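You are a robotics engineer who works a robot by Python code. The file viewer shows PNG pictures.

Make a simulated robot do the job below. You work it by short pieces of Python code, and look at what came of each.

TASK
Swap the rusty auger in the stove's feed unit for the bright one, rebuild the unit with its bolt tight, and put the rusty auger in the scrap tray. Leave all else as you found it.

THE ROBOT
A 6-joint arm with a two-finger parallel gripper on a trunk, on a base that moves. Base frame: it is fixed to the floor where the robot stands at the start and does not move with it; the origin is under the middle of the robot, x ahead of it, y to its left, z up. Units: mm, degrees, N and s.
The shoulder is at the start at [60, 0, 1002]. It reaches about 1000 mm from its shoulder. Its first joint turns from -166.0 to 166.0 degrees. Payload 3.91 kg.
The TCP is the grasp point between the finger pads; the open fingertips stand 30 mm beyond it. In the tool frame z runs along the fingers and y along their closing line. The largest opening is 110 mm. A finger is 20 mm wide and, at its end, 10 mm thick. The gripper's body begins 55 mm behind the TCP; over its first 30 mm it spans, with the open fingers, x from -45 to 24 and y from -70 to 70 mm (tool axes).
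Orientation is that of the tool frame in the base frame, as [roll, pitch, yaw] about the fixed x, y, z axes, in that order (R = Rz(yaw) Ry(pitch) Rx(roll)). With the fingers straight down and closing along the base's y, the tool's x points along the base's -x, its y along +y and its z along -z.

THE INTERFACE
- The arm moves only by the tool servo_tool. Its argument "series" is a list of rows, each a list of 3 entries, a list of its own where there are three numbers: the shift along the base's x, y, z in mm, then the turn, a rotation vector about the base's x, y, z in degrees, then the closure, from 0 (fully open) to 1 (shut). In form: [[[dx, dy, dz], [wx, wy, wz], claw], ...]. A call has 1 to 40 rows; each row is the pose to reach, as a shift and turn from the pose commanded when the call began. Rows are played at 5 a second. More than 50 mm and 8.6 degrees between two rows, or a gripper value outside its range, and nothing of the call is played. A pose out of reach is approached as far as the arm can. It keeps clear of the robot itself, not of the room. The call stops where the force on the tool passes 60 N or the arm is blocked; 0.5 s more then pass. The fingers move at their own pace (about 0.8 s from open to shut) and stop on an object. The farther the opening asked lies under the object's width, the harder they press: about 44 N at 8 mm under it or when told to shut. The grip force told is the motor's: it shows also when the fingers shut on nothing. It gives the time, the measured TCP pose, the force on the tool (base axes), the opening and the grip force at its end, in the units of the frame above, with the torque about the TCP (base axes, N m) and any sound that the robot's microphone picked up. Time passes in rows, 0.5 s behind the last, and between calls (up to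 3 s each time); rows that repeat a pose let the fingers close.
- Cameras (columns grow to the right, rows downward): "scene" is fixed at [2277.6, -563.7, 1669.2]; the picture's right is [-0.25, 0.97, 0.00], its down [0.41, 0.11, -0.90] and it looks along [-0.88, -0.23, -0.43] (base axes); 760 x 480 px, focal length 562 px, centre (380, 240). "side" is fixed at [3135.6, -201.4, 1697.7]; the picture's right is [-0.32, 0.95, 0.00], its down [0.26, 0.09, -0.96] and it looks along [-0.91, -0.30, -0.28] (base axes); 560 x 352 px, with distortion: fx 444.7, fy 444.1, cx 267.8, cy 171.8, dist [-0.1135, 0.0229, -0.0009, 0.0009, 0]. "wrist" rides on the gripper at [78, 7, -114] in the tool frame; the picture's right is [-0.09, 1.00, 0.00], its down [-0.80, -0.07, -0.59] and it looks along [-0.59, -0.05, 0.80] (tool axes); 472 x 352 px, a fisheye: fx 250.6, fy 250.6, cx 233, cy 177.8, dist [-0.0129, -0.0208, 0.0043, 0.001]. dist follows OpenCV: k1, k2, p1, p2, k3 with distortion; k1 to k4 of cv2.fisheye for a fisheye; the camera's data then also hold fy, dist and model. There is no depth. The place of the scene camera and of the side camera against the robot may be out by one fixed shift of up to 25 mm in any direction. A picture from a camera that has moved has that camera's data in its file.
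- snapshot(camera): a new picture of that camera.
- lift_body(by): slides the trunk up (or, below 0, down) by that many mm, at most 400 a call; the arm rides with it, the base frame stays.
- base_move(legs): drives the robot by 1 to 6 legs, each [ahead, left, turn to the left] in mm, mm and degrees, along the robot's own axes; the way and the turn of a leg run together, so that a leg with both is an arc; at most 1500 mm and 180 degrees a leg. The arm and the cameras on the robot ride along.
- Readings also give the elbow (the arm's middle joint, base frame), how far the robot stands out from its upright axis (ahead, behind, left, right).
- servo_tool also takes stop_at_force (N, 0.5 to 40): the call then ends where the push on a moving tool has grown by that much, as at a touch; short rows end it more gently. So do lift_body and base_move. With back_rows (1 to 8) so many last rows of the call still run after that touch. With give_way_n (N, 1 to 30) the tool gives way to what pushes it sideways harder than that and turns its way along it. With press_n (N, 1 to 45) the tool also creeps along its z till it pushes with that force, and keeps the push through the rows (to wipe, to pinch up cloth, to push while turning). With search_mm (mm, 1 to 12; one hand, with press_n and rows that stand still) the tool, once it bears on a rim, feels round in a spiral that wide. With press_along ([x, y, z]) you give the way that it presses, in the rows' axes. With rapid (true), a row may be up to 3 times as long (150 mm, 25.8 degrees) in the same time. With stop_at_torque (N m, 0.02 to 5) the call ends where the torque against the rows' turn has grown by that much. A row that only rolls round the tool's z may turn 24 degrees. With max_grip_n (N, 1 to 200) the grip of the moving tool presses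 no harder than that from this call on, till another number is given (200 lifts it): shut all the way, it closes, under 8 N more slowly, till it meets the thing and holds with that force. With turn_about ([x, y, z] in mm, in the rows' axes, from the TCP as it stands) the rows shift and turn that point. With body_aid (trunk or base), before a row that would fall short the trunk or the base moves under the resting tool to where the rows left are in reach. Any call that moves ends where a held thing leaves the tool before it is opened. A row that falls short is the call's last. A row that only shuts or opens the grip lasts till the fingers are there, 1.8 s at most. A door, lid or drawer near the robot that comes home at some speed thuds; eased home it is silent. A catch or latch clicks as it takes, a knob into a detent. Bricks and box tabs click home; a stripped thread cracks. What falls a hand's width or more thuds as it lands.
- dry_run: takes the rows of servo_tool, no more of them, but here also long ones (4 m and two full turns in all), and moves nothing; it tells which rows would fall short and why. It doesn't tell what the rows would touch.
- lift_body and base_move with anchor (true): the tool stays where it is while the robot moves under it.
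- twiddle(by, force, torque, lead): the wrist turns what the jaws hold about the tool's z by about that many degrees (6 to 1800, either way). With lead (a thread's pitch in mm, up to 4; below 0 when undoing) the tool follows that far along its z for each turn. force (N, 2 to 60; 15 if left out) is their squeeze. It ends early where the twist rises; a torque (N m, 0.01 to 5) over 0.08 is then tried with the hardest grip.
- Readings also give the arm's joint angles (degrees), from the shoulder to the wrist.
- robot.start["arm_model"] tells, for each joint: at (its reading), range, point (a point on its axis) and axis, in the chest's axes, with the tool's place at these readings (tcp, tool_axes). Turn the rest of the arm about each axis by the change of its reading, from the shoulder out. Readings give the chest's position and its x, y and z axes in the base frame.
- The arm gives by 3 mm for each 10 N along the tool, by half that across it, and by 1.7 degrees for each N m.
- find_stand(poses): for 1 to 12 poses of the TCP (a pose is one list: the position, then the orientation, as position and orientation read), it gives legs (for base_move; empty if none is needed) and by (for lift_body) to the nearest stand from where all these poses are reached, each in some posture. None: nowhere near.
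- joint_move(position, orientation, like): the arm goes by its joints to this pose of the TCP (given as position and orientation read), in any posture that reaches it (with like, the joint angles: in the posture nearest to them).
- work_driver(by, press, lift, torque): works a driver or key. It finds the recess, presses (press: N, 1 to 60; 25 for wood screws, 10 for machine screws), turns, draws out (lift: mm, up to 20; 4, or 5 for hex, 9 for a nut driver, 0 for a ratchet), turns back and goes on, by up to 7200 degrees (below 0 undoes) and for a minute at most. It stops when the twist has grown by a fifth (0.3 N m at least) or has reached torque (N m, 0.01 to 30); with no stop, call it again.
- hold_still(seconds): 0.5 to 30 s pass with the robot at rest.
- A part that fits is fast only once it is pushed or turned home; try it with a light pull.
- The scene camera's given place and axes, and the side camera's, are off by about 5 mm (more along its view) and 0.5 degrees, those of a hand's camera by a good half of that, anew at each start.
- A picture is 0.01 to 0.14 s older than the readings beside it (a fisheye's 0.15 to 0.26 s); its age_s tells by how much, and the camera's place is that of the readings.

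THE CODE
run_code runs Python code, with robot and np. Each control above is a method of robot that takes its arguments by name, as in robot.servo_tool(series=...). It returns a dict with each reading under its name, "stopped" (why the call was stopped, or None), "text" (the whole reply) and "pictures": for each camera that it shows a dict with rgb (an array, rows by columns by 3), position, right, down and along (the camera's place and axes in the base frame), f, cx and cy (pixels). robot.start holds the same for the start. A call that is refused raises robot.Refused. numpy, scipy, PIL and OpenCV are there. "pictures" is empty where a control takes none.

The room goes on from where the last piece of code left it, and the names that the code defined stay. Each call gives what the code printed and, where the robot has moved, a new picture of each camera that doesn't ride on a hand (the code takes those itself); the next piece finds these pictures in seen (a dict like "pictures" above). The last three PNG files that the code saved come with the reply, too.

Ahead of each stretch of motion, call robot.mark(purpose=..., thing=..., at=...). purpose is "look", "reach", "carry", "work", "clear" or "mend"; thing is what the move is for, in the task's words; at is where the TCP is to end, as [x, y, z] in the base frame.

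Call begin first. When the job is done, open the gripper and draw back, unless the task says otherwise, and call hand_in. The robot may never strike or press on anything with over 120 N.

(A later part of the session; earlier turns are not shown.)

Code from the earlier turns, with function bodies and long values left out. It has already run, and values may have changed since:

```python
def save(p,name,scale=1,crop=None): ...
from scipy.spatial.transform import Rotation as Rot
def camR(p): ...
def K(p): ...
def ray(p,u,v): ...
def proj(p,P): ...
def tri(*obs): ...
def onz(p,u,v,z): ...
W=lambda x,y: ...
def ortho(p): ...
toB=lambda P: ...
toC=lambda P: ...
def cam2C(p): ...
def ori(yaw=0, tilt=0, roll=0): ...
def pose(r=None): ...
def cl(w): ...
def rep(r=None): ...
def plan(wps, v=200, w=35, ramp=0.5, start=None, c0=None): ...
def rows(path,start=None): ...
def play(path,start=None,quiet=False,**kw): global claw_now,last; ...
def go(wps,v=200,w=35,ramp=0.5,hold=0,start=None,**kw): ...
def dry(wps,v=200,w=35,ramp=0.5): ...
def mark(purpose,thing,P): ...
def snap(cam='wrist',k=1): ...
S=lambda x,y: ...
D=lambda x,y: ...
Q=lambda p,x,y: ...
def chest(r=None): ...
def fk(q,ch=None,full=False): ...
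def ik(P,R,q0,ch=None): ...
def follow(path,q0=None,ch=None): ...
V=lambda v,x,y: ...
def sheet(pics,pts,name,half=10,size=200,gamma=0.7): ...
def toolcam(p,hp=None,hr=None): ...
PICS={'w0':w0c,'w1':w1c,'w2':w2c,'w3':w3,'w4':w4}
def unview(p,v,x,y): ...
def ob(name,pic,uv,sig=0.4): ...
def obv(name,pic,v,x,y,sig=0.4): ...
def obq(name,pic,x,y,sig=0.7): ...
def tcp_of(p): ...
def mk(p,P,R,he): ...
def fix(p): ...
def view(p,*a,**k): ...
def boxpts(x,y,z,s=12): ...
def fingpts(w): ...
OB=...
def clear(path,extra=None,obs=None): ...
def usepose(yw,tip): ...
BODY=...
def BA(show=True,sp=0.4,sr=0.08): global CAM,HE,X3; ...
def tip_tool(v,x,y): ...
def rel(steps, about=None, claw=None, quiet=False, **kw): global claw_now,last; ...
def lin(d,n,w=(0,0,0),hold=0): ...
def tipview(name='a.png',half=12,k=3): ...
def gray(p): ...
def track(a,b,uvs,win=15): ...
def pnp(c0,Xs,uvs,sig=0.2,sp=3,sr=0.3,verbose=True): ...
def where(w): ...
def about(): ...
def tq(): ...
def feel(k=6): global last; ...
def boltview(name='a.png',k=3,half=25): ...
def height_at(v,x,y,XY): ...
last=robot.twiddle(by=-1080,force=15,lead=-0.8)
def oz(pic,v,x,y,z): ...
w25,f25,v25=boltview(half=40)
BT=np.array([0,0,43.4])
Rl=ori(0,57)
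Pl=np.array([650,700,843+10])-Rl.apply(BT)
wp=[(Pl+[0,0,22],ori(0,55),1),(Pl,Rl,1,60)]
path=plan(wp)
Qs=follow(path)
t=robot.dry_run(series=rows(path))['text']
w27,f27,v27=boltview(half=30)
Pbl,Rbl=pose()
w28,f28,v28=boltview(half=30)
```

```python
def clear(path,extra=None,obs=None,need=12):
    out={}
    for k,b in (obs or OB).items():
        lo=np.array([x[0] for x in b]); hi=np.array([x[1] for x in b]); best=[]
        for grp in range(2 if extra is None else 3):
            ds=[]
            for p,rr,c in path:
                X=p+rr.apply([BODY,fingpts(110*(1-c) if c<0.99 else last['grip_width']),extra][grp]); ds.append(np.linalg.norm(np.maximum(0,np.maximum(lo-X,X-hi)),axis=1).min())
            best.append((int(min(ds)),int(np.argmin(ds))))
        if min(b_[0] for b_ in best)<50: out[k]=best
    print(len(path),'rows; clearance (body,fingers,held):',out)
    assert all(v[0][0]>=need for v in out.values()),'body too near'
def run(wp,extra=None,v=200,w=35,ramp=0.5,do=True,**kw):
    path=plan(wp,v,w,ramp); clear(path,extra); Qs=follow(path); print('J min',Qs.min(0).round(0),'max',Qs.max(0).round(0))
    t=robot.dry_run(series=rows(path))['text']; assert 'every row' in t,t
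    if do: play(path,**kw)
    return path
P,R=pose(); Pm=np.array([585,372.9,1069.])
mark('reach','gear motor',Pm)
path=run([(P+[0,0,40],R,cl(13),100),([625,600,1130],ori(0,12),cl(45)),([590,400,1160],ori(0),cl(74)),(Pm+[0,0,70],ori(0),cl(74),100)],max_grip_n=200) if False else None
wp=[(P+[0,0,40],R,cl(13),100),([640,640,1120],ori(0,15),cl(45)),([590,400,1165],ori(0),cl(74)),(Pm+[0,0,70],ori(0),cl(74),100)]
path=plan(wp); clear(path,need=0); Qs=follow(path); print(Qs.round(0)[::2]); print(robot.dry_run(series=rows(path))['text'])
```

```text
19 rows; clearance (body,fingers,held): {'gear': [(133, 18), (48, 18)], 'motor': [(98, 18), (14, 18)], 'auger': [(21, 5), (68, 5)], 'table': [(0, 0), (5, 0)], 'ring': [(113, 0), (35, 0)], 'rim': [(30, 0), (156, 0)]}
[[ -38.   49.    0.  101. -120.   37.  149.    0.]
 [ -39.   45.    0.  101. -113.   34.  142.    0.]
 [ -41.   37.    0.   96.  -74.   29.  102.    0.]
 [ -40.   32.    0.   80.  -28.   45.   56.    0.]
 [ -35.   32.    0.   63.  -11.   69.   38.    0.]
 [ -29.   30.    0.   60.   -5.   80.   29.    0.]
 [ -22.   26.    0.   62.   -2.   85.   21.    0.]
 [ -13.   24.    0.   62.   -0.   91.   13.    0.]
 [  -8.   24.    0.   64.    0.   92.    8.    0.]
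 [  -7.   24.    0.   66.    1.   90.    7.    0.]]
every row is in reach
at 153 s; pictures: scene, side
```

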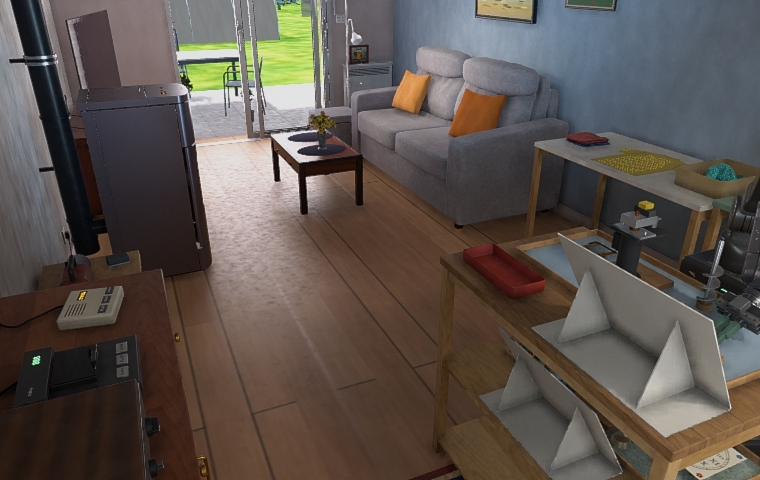

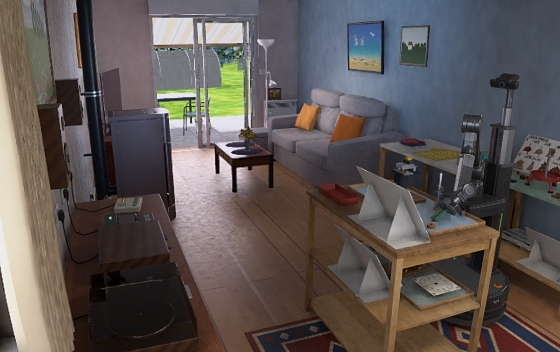

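```python
wp[1]=([640,675,1110],ori(0,15),cl(45))
path=plan(wp); clear(path[2:]); assert 'every row' in robot.dry_run(series=rows(path))['text']
play(path,max_grip_n=200)
w29=snap(k=3); f29=fix(w29); save(w29,'w29.png',2.5); v29=view(f29,[565,373,1040],65,'a.png',gamma=0.7)
for k in ('tabL','tabR','gL','gR','f1','f2','plL','plR'): print(k,proj(v29,X3[k]))
```

```text
18 rows; clearance (body,fingers,held): {'gear': [(133, 17), (48, 17)], 'motor': [(98, 17), (14, 17)], 'auger': [(34, 3), (79, 3)], 'table': [(35, 0), (36, 0)], 'ring': [(130, 0), (48, 0)]}
t 157.5 P [ 582.52  372.18 1139.8 ] yaw 0.00 tilt 0.20 roll 0.10 F [-0.27 -0.17  0.1 ] M [ 0.   -0.01 -0.01] w 74.7 g 0.1 J [-7.0, 23.7, 0.0, 65.8, 0.1, 90.3, 6.8] stop None
   | joints allow a turn about the tool's z of: [160.0, -180.0]
tabL [[403.45 907.12]]
tabR [[598.29 912.24]]
gL [[270.13 562.32]]
gR [[733.43 573.09]]
f1 [[126.68 924.1 ]]
f2 [[867.83 923.69]]
plL [[144.64 509.64]]
plR [[848.89 517.15]]
at 157 s; pictures: scene, side, w29.png, a.png
```

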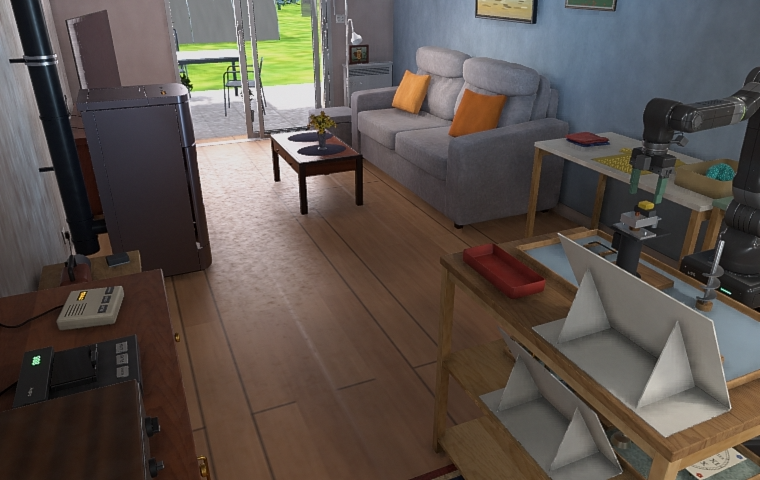

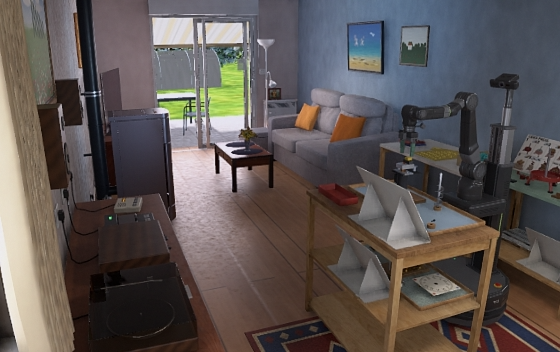

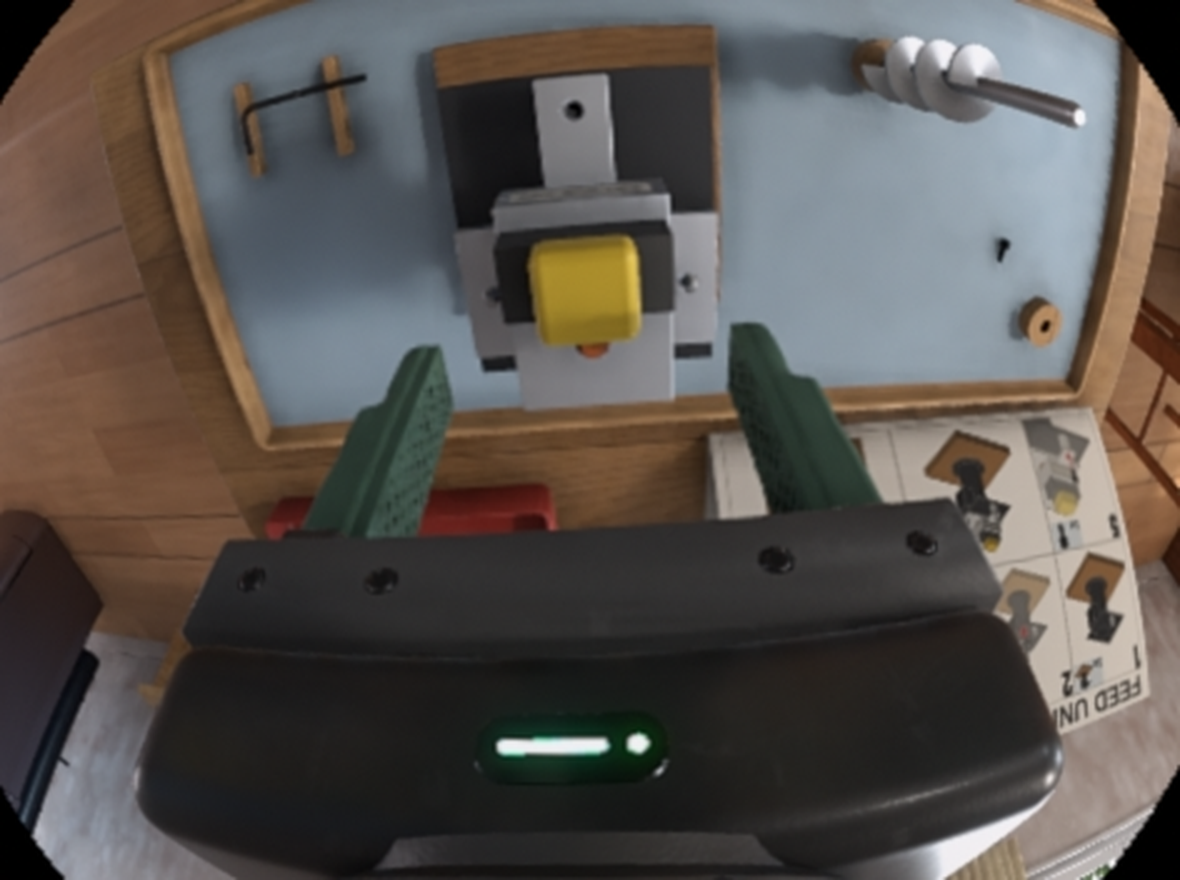

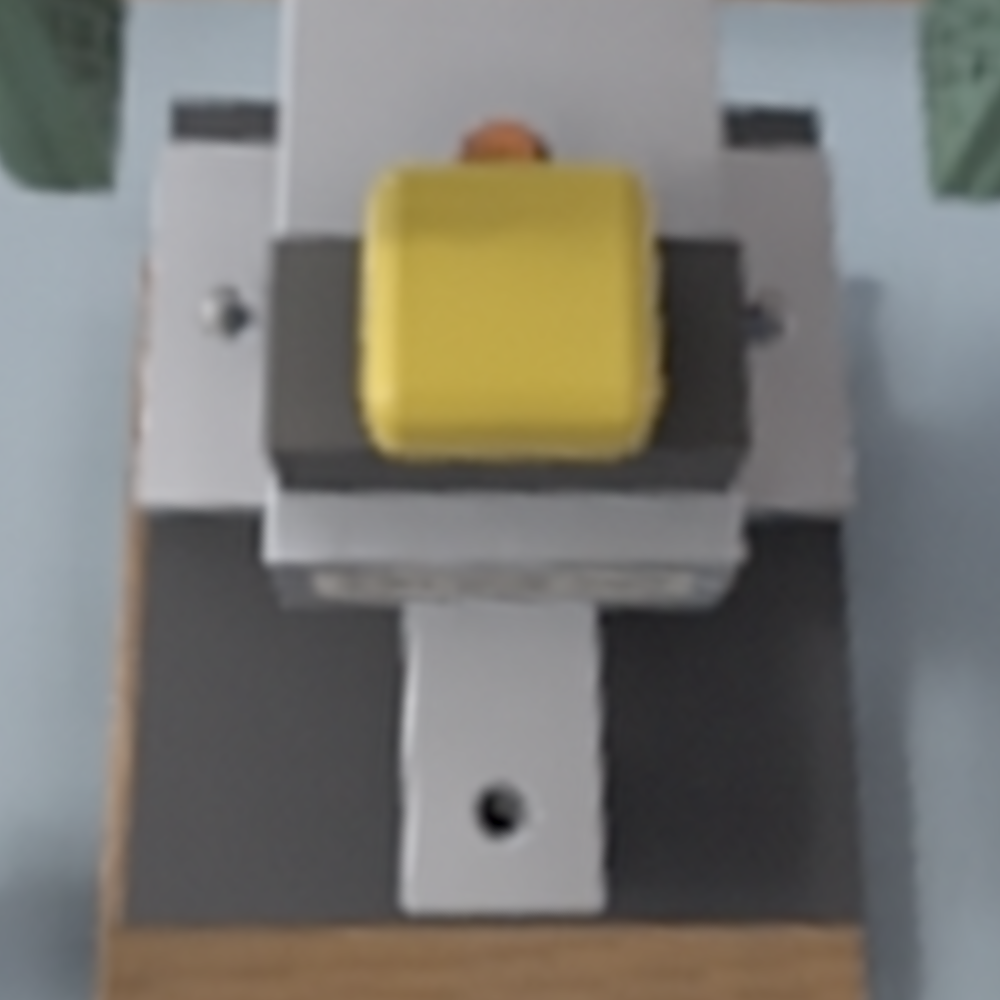

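```python
PICS['w29']=w29
for nm,xy in (('tabL',(399,913)),('tabR',(607,913)),('gL',(263,560)),('gR',(745,563)),('f1',(123,924)),('f2',(866,926)),('plL',(139,507)),('plR',(855,511)),('pinL',(225,311))): obv(nm,'w29',v29,*xy)
obq('ring','w29',1045,326,0.4); obq('b1','w29',714,27); obq('b2','w29',434,49); obq('gFL','w29',674,399); obq('gFR','w29',526,409)
obq('atop','w29',1079,119,0.4); obq('atop','w2',1042,166,0.4); obq('atop','w3',1169,235,0.4)
BA(sp=0.8,sr=0.2)
c=CAM['w29']; d=np.array([585,(X3['gL'][1]+X3['gR'][1])/2-0.1,1069.5])-c['T'][0]; print(d,(ori(-0.25)*c['T'][1].inv()).as_rotvec(degrees=True))
def shift(d,w=(0,0,0),claw=None,v=100,ramp=0.4,first=None,hold=0,**kw):
    # smooth move relative to the commanded pose
    P,R=pose(); wp=([(P+first,Rot.from_rotvec(w,degrees=True)*R,claw)] if first is not None else [])+[(P+np.array(d,float),Rot.from_rotvec(w,degrees=True)*R,claw)]
    return go(wp,v=v,ramp=ramp,hold=hold,**kw)
assert np.abs(d[:2]).max()<5
shift(d,(ori(-0.25)*c['T'][1].inv()).as_rotvec(degrees=True),claw=cl(68),v=70)
w30=snap(k=2); f30=fix(w30); v30=view(f30,[565,373,1040],65,'a.png',gamma=0.7)
```

```text
he [ 0.6  -1.04 -0.23  0.05  0.07 -0.17 -0.08 -0.55] base [-0.28  0.19  0.64  0.02 -0.07 -0.08] cost 57.1
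  w0 [ 0.16  0.03  0.21 -0.02 -0.11  0.02]
  w1 [-0.17 -0.02 -0.1   0.03  0.08 -0.06]
  w2 [-0.5  -0.02 -0.12  0.08 -0.   -0.08]
  w3 [-0.28  0.78  0.69 -0.17 -0.1   0.02]
  w4 [ 0.07  0.12 -0.9  -0.04  0.14  0.1 ]
  w5 [-0.41  0.36  0.48  0.06 -0.07 -0.07]
  w7 [ 2.7  -0.23 -0.81 -0.01 -0.04  0.01]
  w20 [-0.03 -0.21  1.73  0.07  0.14  0.19]
  w22 [-0.2  -0.61  0.28 -0.05 -0.04 -0.  ]
  w25 [-0.14 -0.1  -0.08 -0.01  0.01 -0.  ]
  w29 [ 0.09 -0.05 -1.17  0.06  0.    0.07]
atop [ 511.99  576.24 1045.25] sd [0.73 2.87 2.84] [0.1, 0.3, 0.2]
b1 [492.11 457.15 857.72] sd [0.85 1.23 3.8 ] [0.1, 0.1, 0.4, 0.4]
b2 [491.22 290.36 862.83] sd [0.74 0.82 2.68] [0.8, 0.4, 1.4, 0.3, 0.1]
b3 [675.39 289.6  863.51] sd [1.55 1.02 1.95] [0.3, 0.3, 0.1, 0.1, 0.8]
boltmid [ 524.8   373.2  1043.03] sd [0.38 0.42 0.87] [0.2, 0.1, 0.2, 0.3, 0.3, 0.2]
f1 [ 512.76  424.42 1009.52] sd [0.45 0.52 1.11] [0.7, 0.2, 0.1, 0.7, 0.4, 0.1, 0.1]
f2 [ 512.19  321.66 1010.38] sd [0.42 0.48 1.04] [0.4, 0.2, 0.6, 0.2, 0.4, 0.5]
gFL [ 628.37  400.43 1059.47] sd [0.75 0.66 1.15] [0.1, 0.7, 0.6]
gFR [ 628.25  345.8  1059.14] sd [0.97 0.57 1.58] [0.1, 0.3, 0.5]
gL [ 551.73  400.59 1060.13] sd [0.43 0.46 0.88] [0.2, 0.1, 0.2, 0.5]
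gR [ 551.1   345.52 1058.61] sd [0.44 0.45 1.03] [1.8, 0.7, 0.3, 1.1]
kbend [500.06 150.18 860.41] sd [1.08 0.61 1.74] [0.1, 0.0]
kend [499.21 241.48 861.41] sd [0.68 0.7  1.19] [0.2, 0.2, 0.2, 0.4, 0.2, 0.3]
kshort [532.48 149.61 861.41] sd [1.2  0.59 1.55] [0.3, 0.1, 0.1]
pinL [ 598.98  412.67 1019.51] sd [0.71 0.57 1.39] [0.2, 0.5, 0.2]
pinR [ 598.35  332.99 1019.94] sd [0.7  0.54 1.78] [0.2, 0.3]
plL [ 570.23  423.92 1017.11] sd [0.56 0.55 1.34] [0.2, 0.2, 0.1]
plR [ 569.78  321.34 1015.58] sd [0.52 0.48 1.36] [0.2, 0.3, 0.3]
r1f [549.27 150.62 856.43] sd [1.28 0.6  1.55] [0.4, 0.1, 0.1]
r1n [481.09 151.18 855.38] sd [0.98 0.61 1.89] [0.4, 0.3, 0.4]
r2f [549.91 219.29 856.47] sd [0.99 0.76 1.34] [0.1, 0.4, 0.3]
ring [701.91 754.77 859.08] sd [1.19 1.32 2.42] [0.1, 0.4, 0.2, 0.0, 0.3]
tabL [ 513.29  385.2  1040.4 ] sd [0.4  0.43 0.89] [0.2, 0.4, 0.5, 0.1, 0.7]
tabR [ 512.69  361.09 1039.76] sd [0.4  0.46 0.93] [0.3, 0.3, 0.2, 0.9]
trayin [763.36  87.84 843.33] sd [2.59 1.29 2.49] [1.0, 0.4, 0.8, 0.5, 0.7]
[  1.59   0.87 -69.16] [-0.12  0.21 -0.3 ]
t 160.0 P [ 585.82  372.63 1069.3 ] yaw -0.40 tilt 0.00 roll 0.10 F [0.  0.  0.3] M [ 0.02 -0.01  0.  ] w 67.4 g 0.1 J [-7.0, 26.0, 0.0, 73.7, 0.1, 80.2, 7.4] stop None
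   | joints allow a turn about the tool's z of: [160.0, -180.0]
at 160 s; pictures: scene, side, a.png
```

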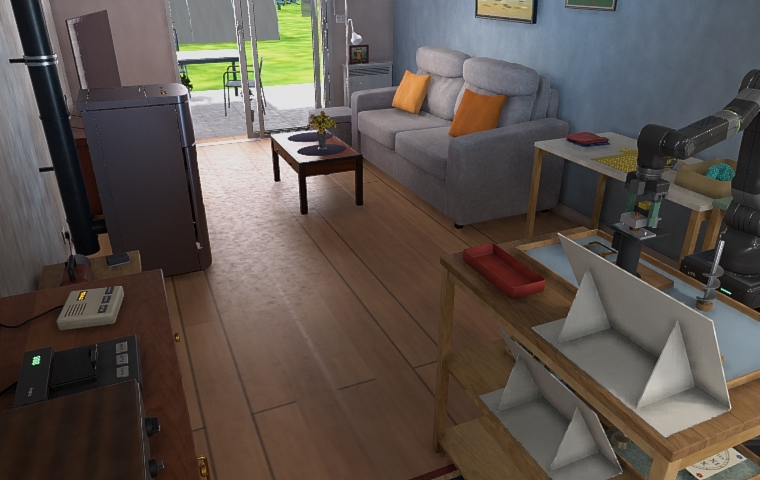

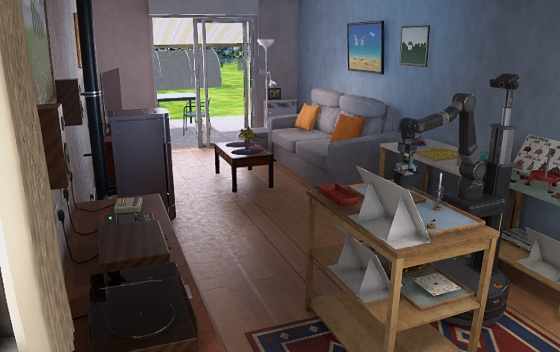

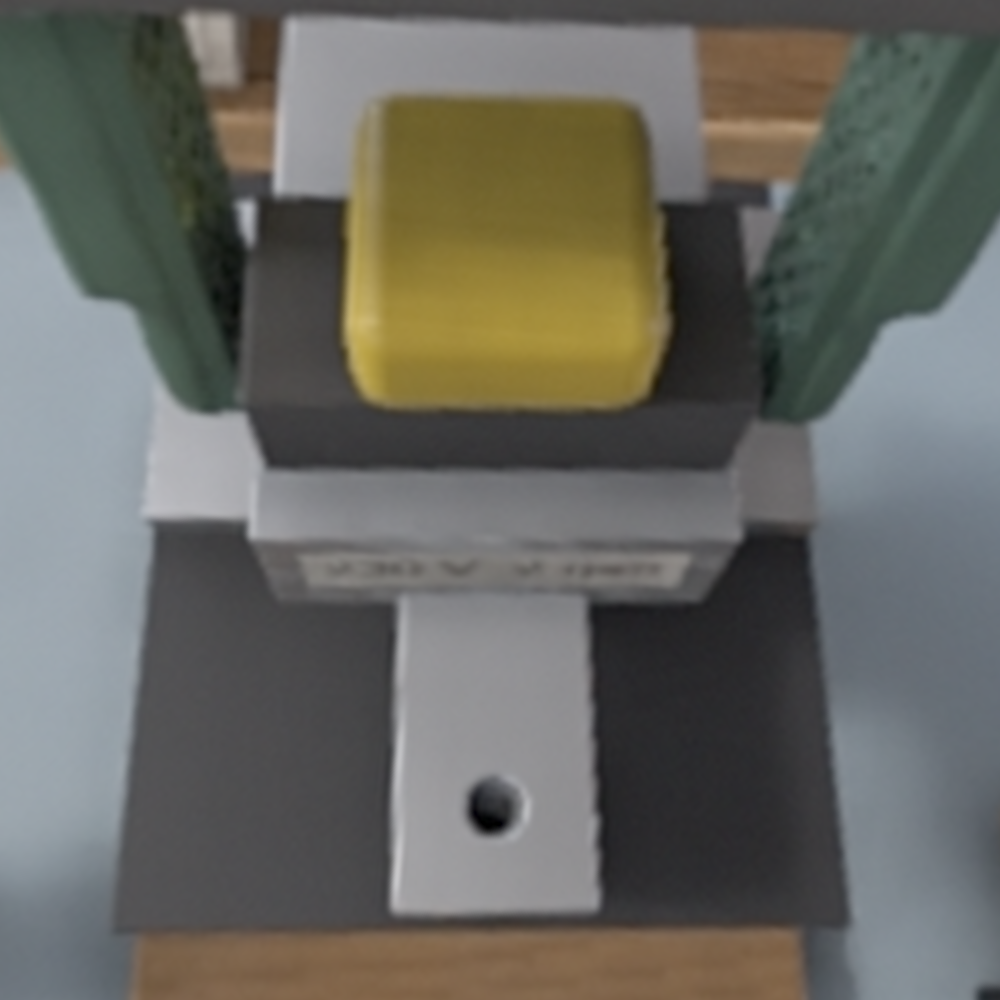

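```python
rel([([0,0.4,0],[0,0,0])]*2,claw=1.0)
w31=snap(k=3); f31=fix(w31); print(f31['T'][0])
mark('carry','gear motor off the shaft',[655,200,876])
rel([([0,0,z],[0,0,0]) for z in (1,2.5,4.5,7,10)],stop_at_force=18)
w32=snap(k=2); f32=fix(w32); v32=view(f32,[565,373,1040],65,'a.png',gamma=0.7)
```

```text
t 161.2 P [ 587.16  373.35 1069.1 ] yaw -0.60 tilt -0.20 roll -0.10 F [-1.87 -0.43  0.  ] M [ 0.   -0.09 -0.04] w 55.7 g 44.1 J [-7.1, 26.1, 0.0, 73.6, 0.0, 80.2, 7.5] stop None
   | joints allow a turn about the tool's z of: [160.0, -180.0]
[ 587.59  373.13 1068.77]
t 162.7 P [ 587.09  373.91 1078.6 ] yaw -0.60 tilt -0.20 roll -0.10 F [-1.14  1.29 -5.8 ] M [-0.   -0.02  0.01] w 55.7 g 43.9 J [-7.2, 25.7, 0.0, 72.6, 0.0, 81.7, 7.6] stop None
   | joints allow a turn about the tool's z of: [160.0, -180.0]
at 163 s; pictures: scene, side, a.png
```

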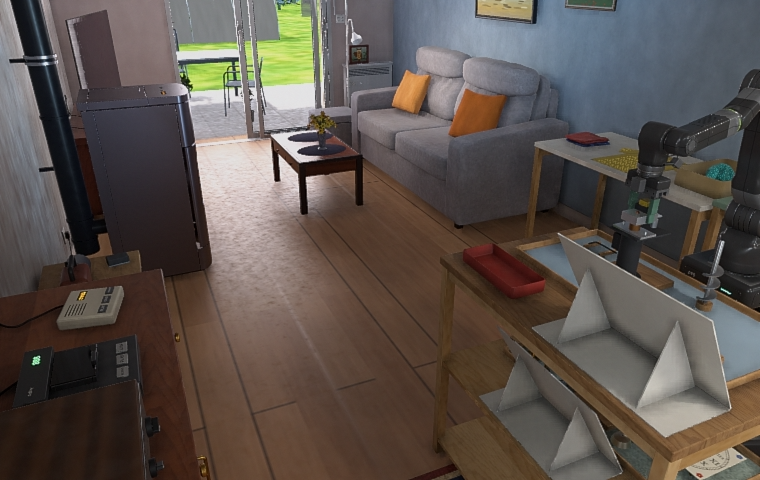

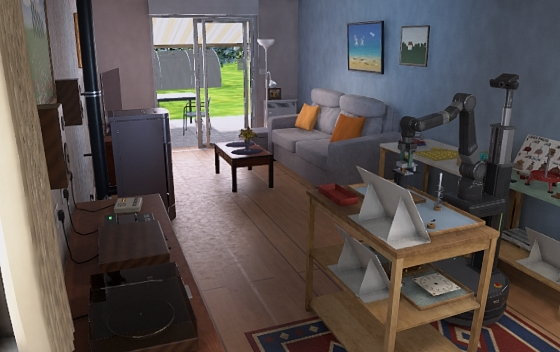

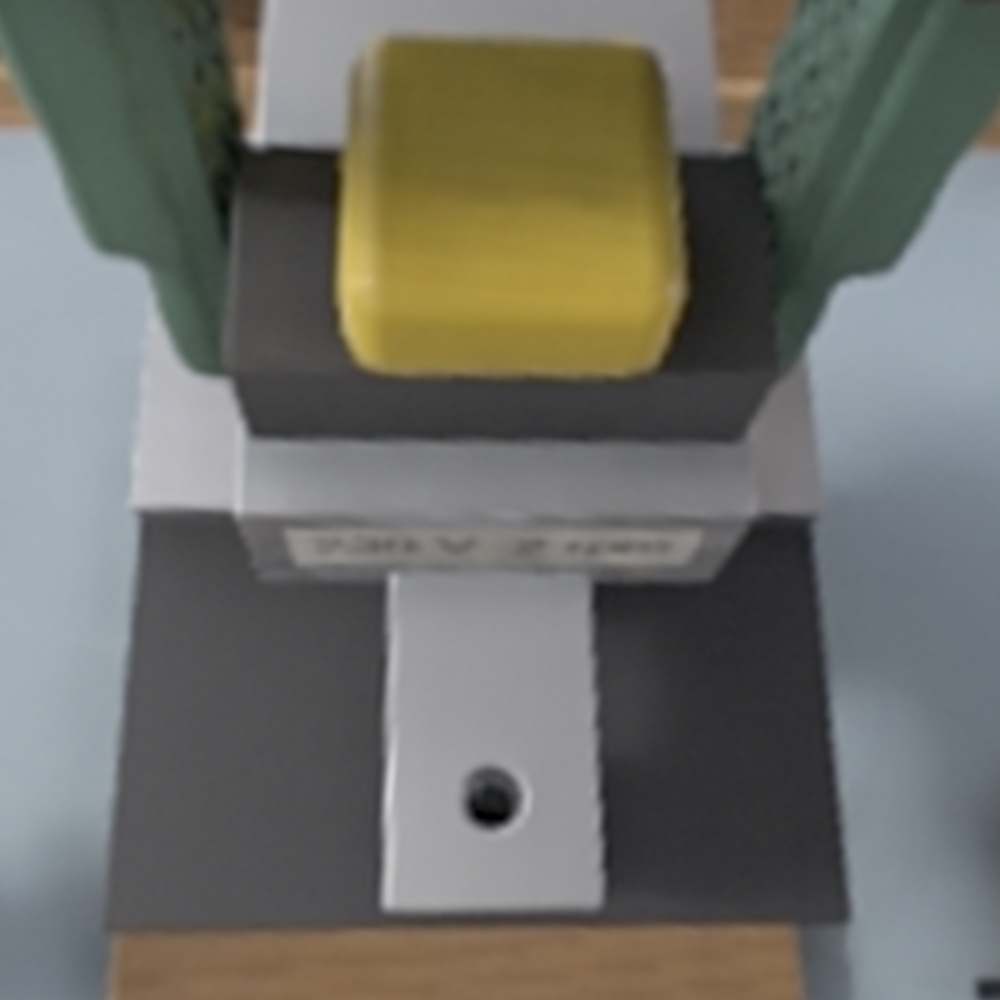

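```python
rel([([-0.2,0.1,z],[0,0,0]) for z in (4,9,14,19,24,29,34,38)],stop_at_force=10)
assert not last['stopped']
w33=snap(k=3); f33=fix(w33); v33=view(f33,[565,373,1060],70,'b.png',gamma=0.7); print(f33['T'][0])
s33=snap('scene',k=3); save(s33,'c.png',10,(605,170,685,250))
MOT=np.r_[boxpts((-42,36),(-28,28),(-25,34),8),boxpts((36,75),(-12,12),(28,34),8)]
for k in ('gear','motor'): OB.pop(k)
OB['shaft']=((585,613),(359,387),(1010,1074)); OB['bolt']=((514,536),(362,384),(1010,1037)); OB['tube']=((565,635),(305,410),(860,1000))
P,R=pose(); Pms=np.array([660,190,876.]); Rm=ori(-0.5)
run([(P+[5,-15,14],Rm,1,80),([650,215,1105],Rm,1),(Pms+[0,0,60],Rm,1),(Pms+[0,0,9],Rm,1,90)],MOT,do=False);
```

```text
t 164.8 P [ 585.59  373.95 1118.6 ] yaw -0.60 tilt -0.20 roll -0.10 F [-0.11 -0.3  -6.3 ] M [-0.01 -0.02 -0.01] w 55.7 g 44.4 J [-7.2, 24.4, 0.0, 68.2, 0.0, 87.4, 7.5] stop None
   | joints allow a turn about the tool's z of: [160.0, -180.0]
[ 585.96  374.04 1118.03]
15 rows; clearance (body,fingers,held): {'bolt': [(141, 0), (69, 0), (49, 0)], 'table': [(95, 14), (10, 14), (6, 14)], 'shaft': [(98, 7), (20, 0), (12, 0)]}
J min [ -7.  24.   0.  55.   0.  64. -12.   0.] max [12. 49.  0. 67.  1. 90.  7.  0.]
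at 165 s; pictures: scene, side, b.png, c.png
```

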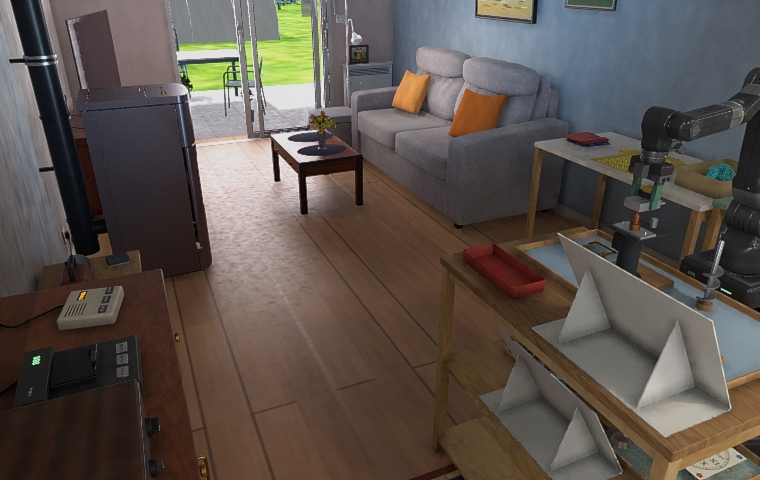

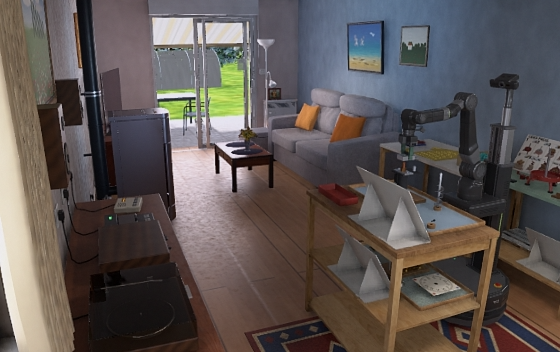

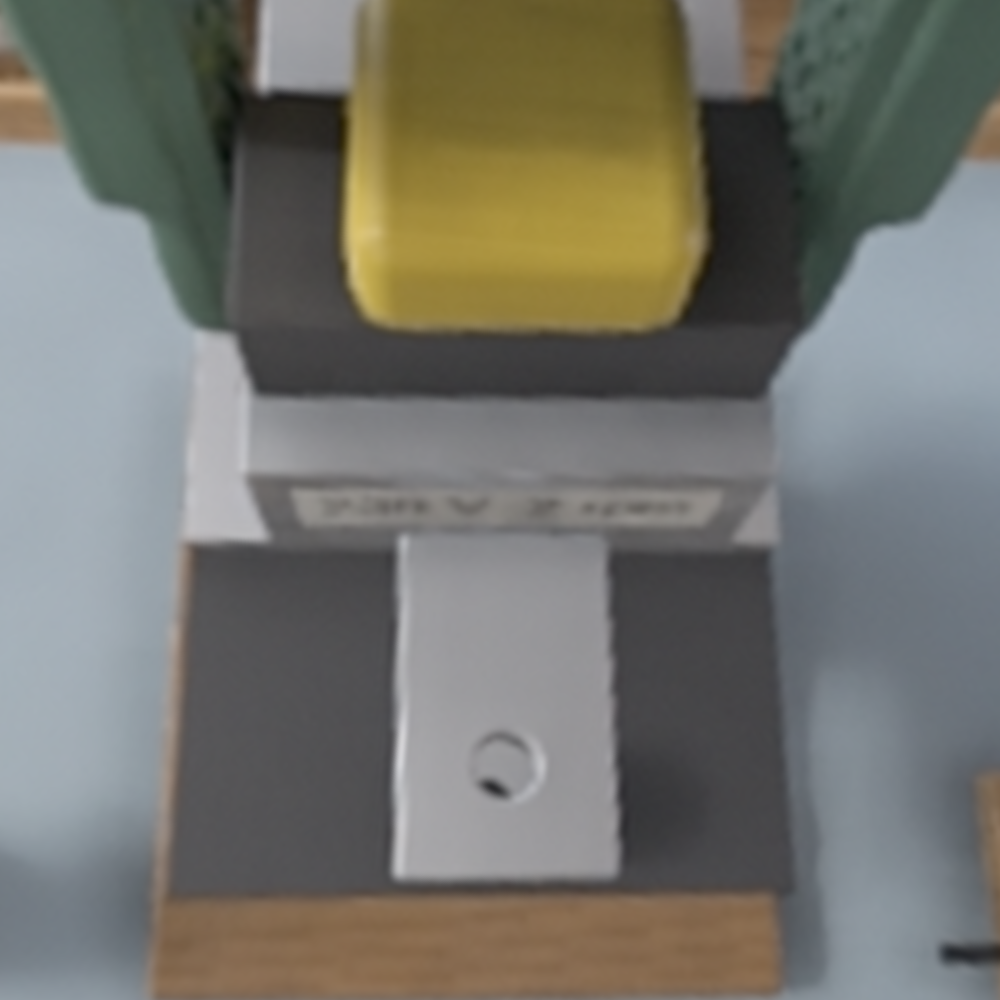

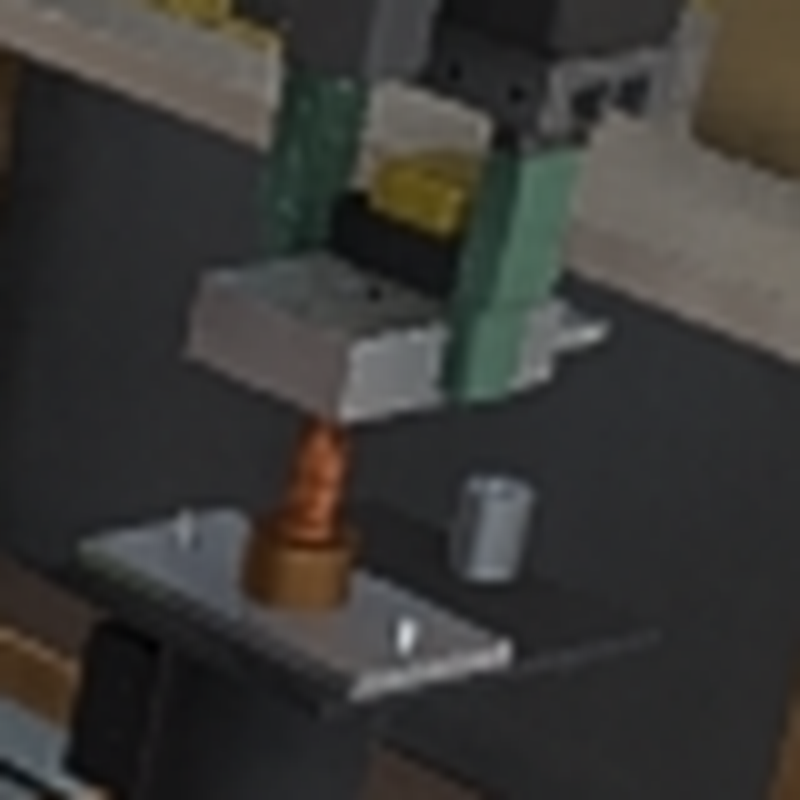

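```python
mark('carry','gear motor onto the mat',Pms)
run([(P+[5,-15,14],Rm,1,80),([650,215,1105],Rm,1),(Pms+[0,0,60],Rm,1),(Pms+[0,0,15],Rm,1,90)],MOT)
def down(zs,f=3,dxy=(0,0),**kw): return rel([([dxy[0]*min(1,i/2),dxy[1]*min(1,i/2),-z],[0,0,0]) for i,z in enumerate(zs,1)],stop_at_force=f,**kw)
down([3,6,9,11,12.5,14,15,16,17,18,19,20,21],4)
w34=snap(k=2); f34=fix(w34); v34=view(f34,[640,190,860],90,'a.png',gamma=0.7); print(f34['T'][0])
```

```text
15 rows; clearance (body,fingers,held): {'bolt': [(141, 10), (69, 0), (49, 0)], 'table': [(101, 14), (16, 14), (12, 14)], 'shaft': [(98, 8), (20, 0), (12, 0)]}
J min [ -7.  24.   0.  55.   0.  64. -12.   0.] max [12. 49.  0. 67.  1. 90.  7.  0.]
t 168.1 P [661.26 188.93 890.2 ] yaw -0.10 tilt 0.30 roll -0.10 F [-0.8  -0.52 -6.2 ] M [-0.02  0.01 -0.03] w 55.7 g 44.0 J [12.0, 49.0, 0.0, 66.8, -0.1, 63.9, -12.0] stop None
   | joints allow a turn about the tool's z of: [180.0, -160.0]
t 169.7 P [661.25 188.43 878.9 ] yaw -0.10 tilt 0.10 roll 0.00 F [ 0.5  -0.01 -3.9 ] M [0.01 0.06 0.01] w 55.7 g 43.3 J [12.0, 49.8, 0.0, 67.0, 0.0, 63.0, -12.1] stop stopped in row 5: the force on the tool changed by as much as was asked; the commanded pose now lies on the row's line, as far along as the tool got
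   | joints allow a turn about the tool's z of: [180.0, -160.0]
   | stopped in row 5: the force on the tool changed by as much as was asked; the commanded pose now lies on the row's line, as far along as the tool got
[661.51 188.57 879.11]
at 170 s; pictures: scene, side, a.png
```

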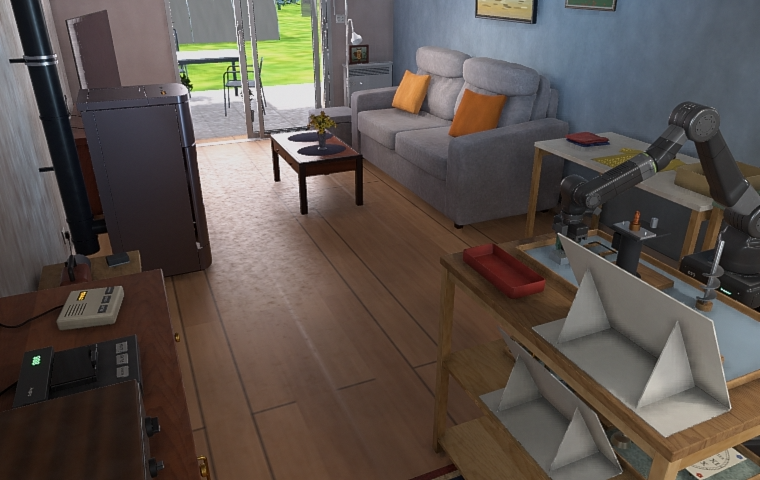

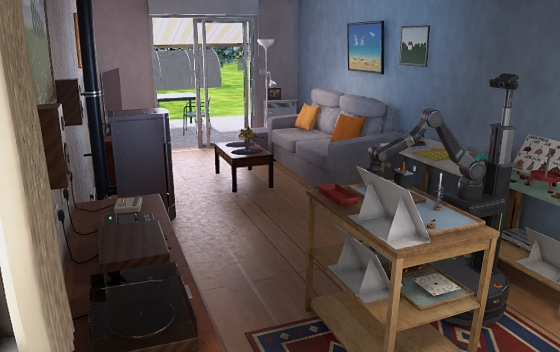

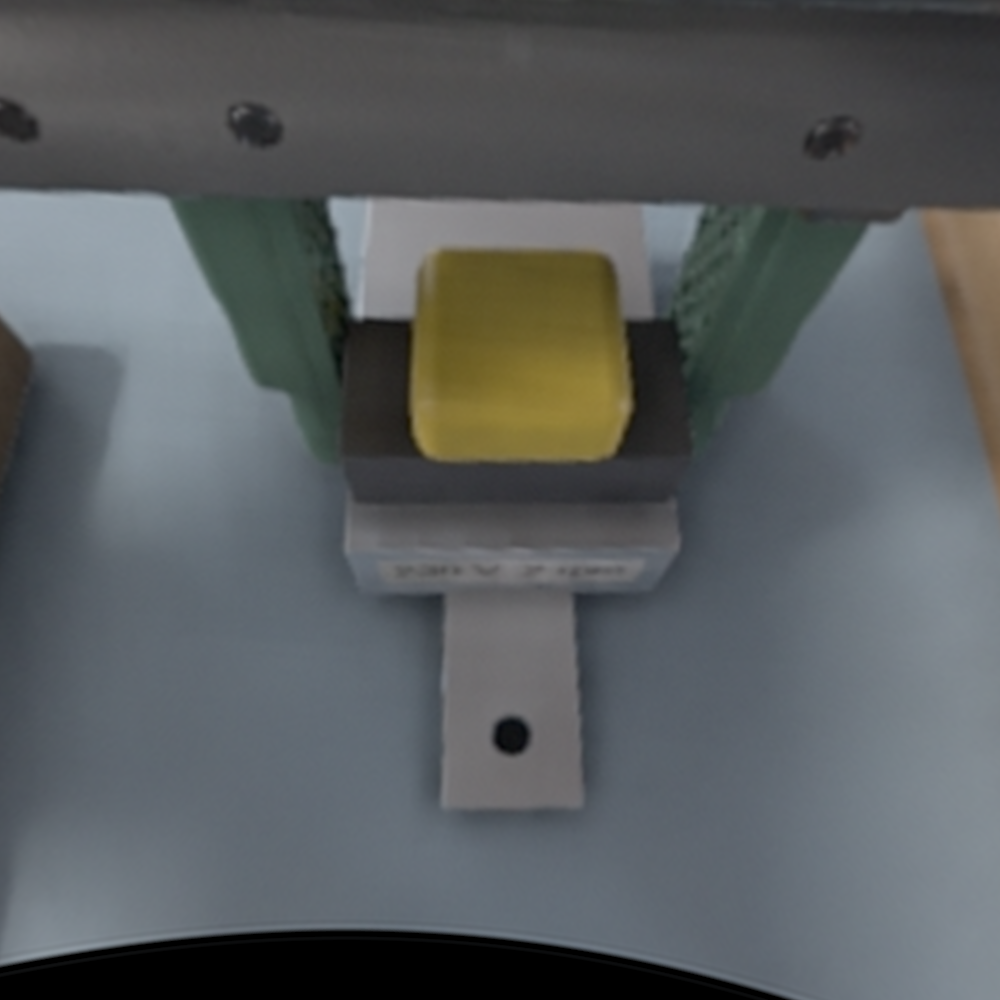

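```python
Pms_act=f34['T'][0].copy(); Rms_act=f34['T'][1]
P,R=pose()
mark('clear','gear motor',P+[0,0,70])
rel([([0,0,0],[0,0,0])],claw=cl(72),quiet=True)
w35=snap(k=2)
OB['motor']=((586,704),(160,217),(846,904))
Pp=np.array([598.6,372.8,1048.]); mark('reach','bearing plate',Pp)
run([(P+[0,0,75],R,cl(72)),([640,240,1125],ori(0),cl(56)),(Pp+[0,-8,90],ori(0),cl(46)),(Pp+[0,0,45],ori(0),cl(46),100)])
w36=snap(k=3); f36=fix(w36); save(w36,'w36.png',2.5); v36=view(f36,[580,373,1025],70,'a.png',gamma=0.7)
for k in ('f1','f2','plL','plR','pinL','pinR'): print(k,proj(v36,X3[k]))
```

```text
15 rows; clearance (body,fingers,held): {'flange': [(64, 3), (41, 14)], 'tube': [(53, 2), (49, 4)], 'board': [(85, 0), (46, 0)], 'table': [(97, 0), (12, 0)], 'shaft': [(74, 14), (7, 12)], 'motor': [(38, 0), (6, 0)]}
J min [ -7.  26.   0.  56.   0.  64. -12.   0.] max [12. 49.  0. 69.  1. 92.  7.  0.]
t 174.0 P [ 599.56  372.56 1093.8 ] yaw -0.10 tilt 0.20 roll 0.00 F [-0.11  0.34 -0.2 ] M [ 0.   -0.01  0.  ] w 46.7 g 0.1 J [-6.9, 26.6, 0.0, 68.9, 0.0, 84.1, 6.9] stop None
   | joints allow a turn about the tool's z of: [160.0, -180.0]
f1 [[ 118.22 1011.14]]
f2 [[ 879.7  1009.12]]
plL [[141.34 582.37]]
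plR [[854.74 587.5 ]]
pinL [[229.09 389.28]]
pinR [[767.63 393.58]]
at 174 s; pictures: scene, side, w36.png, a.png
```

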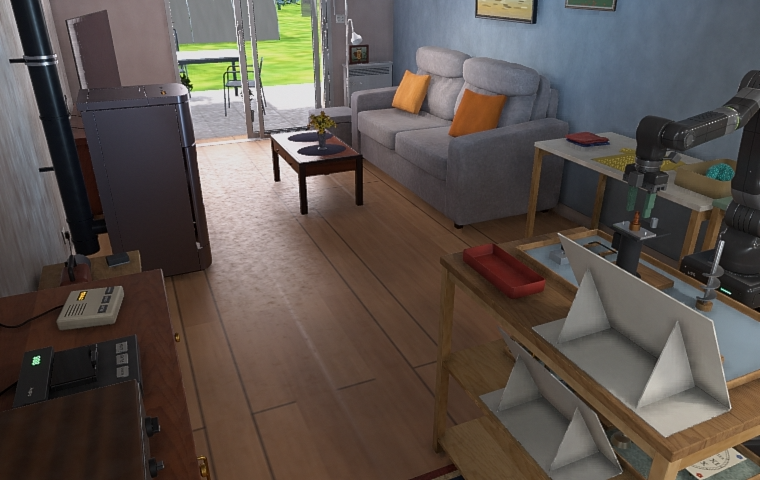

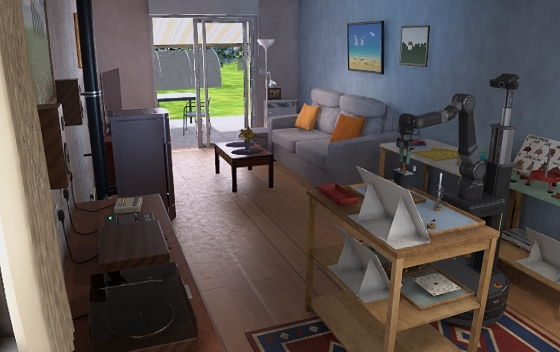

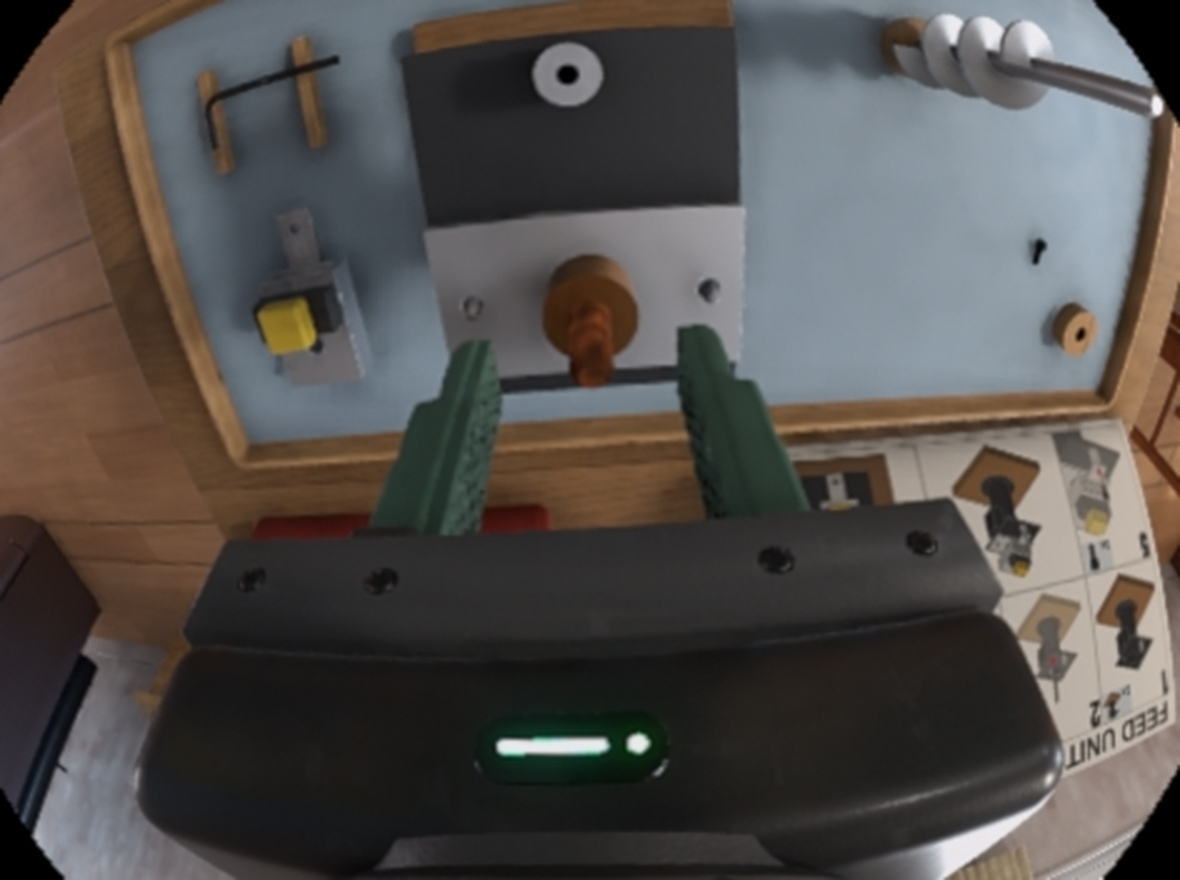

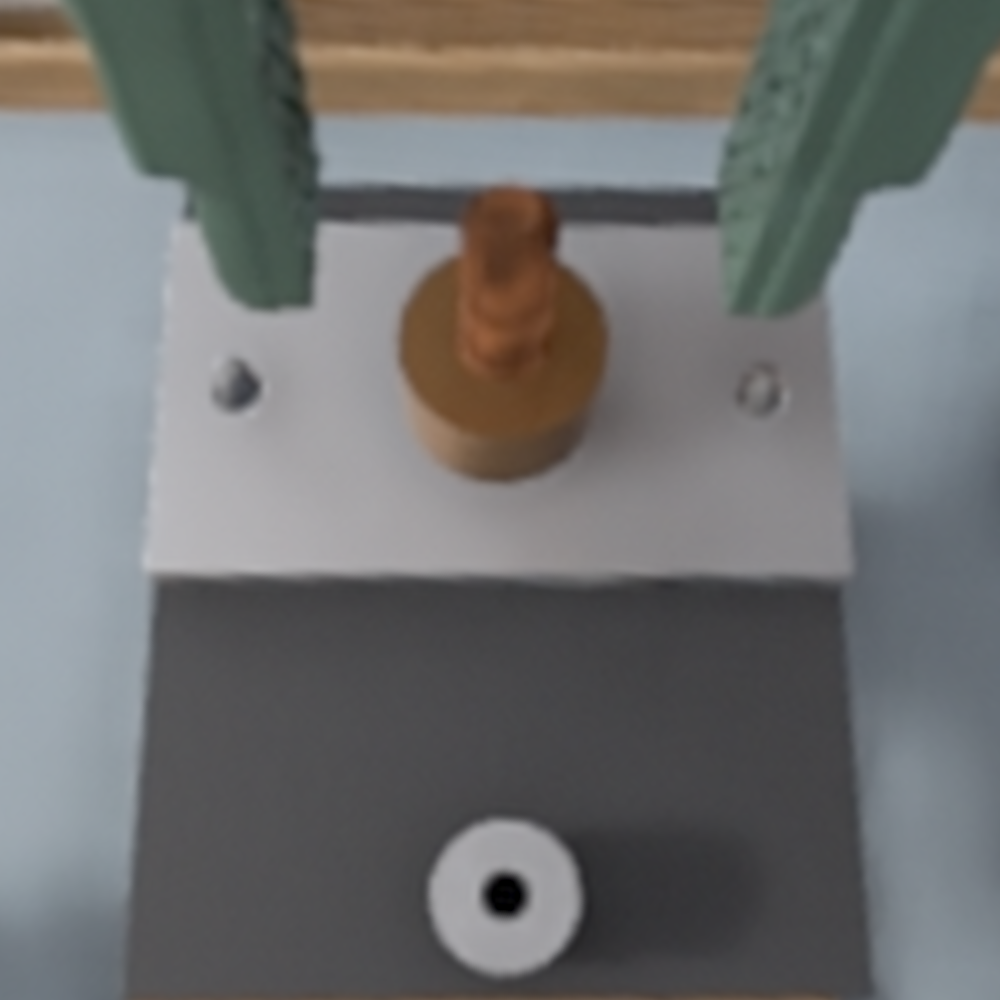

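```python
def loc(w,v,pts,raw={},sig=0.4):
    f=fix(w); X=[X3[k] for k in pts]+[X3[k] for k in raw]; uv=[unview(v['src'],v,*xy) for xy in pts.values()]+[np.array(xy)/2.5-0.5 for xy in raw.values()]
    return pnp(f,np.array(X),np.array(uv),sig=sig,sp=1.0,sr=0.15)
c36=loc(w36,v36,{'plL':(143,576),'plR':(854,582)},{'f1':(735,27),'f2':(402,57)})
o=lambda c,v,x,y,z: onz(c,*unview(v['src'],v,x,y),z)
print('boss',o(c36,v36,504,341,1035),o(c36,v36,400,341,1035),o(c36,v36,608,341,1035),'post',o(c36,v36,506,894,1036),'pins',o(c36,v36,236,389,1016),o(c36,v36,760,394,1016),c36['T'][0])
d=np.array([598.6,372.6,1049])-c36['T'][0]; print(d)
shift(d,claw=cl(40),v=70)
rel([([0,0,0],[0,0,0])]*2,claw=1.0)
w37=snap(k=3); f37=fix(w37); v37=view(f37,[580,373,1025],70,'b.png',gamma=0.7); print(f37['T'][0])
mark('carry','bearing plate off the shaft',[700,565,885])
rel([([0,0,z],[0,0,0]) for z in (1,2.5,4.5,7,10,13,16)],stop_at_force=12)
w38=snap(k=3); f38=fix(w38); v38=view(f38,[580,373,1025],70,'a.png',gamma=0.7); print(f38['T'][0])
```

```text
pnp [-0.97 -0.01  0.84 -0.01  0.07  0.01] sd [0.29 0.31 0.62 0.15 0.16 0.11] res [0.11 0.31 0.3  1.12]
boss [ 599.08  372.5  1035.  ] [ 599.02  386.86 1035.  ] [ 599.15  358.09 1035.  ] post [ 525.48  372.88 1036.  ] pins [ 599.79  412.41 1016.  ] [ 599.23  333.   1016.  ] [ 598.25  371.6  1094.69]
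[  0.35   1.   -45.69]
t 175.4 P [ 598.04  373.38 1047.4 ] yaw -0.30 tilt -0.00 roll 0.00 F [-0.58  0.08  1.3 ] M [ 0.   -0.01 -0.01] w 40.9 g 0.0 J [-6.9, 28.4, 0.0, 74.0, 0.0, 77.5, 7.0] stop None
   | joints allow a turn about the tool's z of: [160.0, -180.0]
t 176.4 P [ 597.95  373.58 1046.9 ] yaw -0.30 tilt -0.00 roll 0.00 F [-0.5   0.65  0.1 ] M [ 0.04 -0.03  0.03] w 29.1 g 43.8 J [-6.9, 28.4, 0.0, 74.0, 0.0, 77.5, 7.0] stop None
   | mean force: [0.22, 0.18, -0.05]
   | joints allow a turn about the tool's z of: [160.0, -180.0]
[ 598.09  373.55 1047.42]
t 178.2 P [ 599.44  375.46 1063.  ] yaw -0.30 tilt -0.00 roll 0.00 F [-0.22 -0.59 -3.2 ] M [ 0.   -0.04  0.  ] w 29.1 g 44.1 J [-7.1, 27.9, 0.0, 72.1, 0.0, 80.0, 7.1] stop None
   | joints allow a turn about the tool's z of: [160.0, -180.0]
[ 599.63  375.22 1063.36]
at 178 s; pictures: scene, side, b.png, a.png
```

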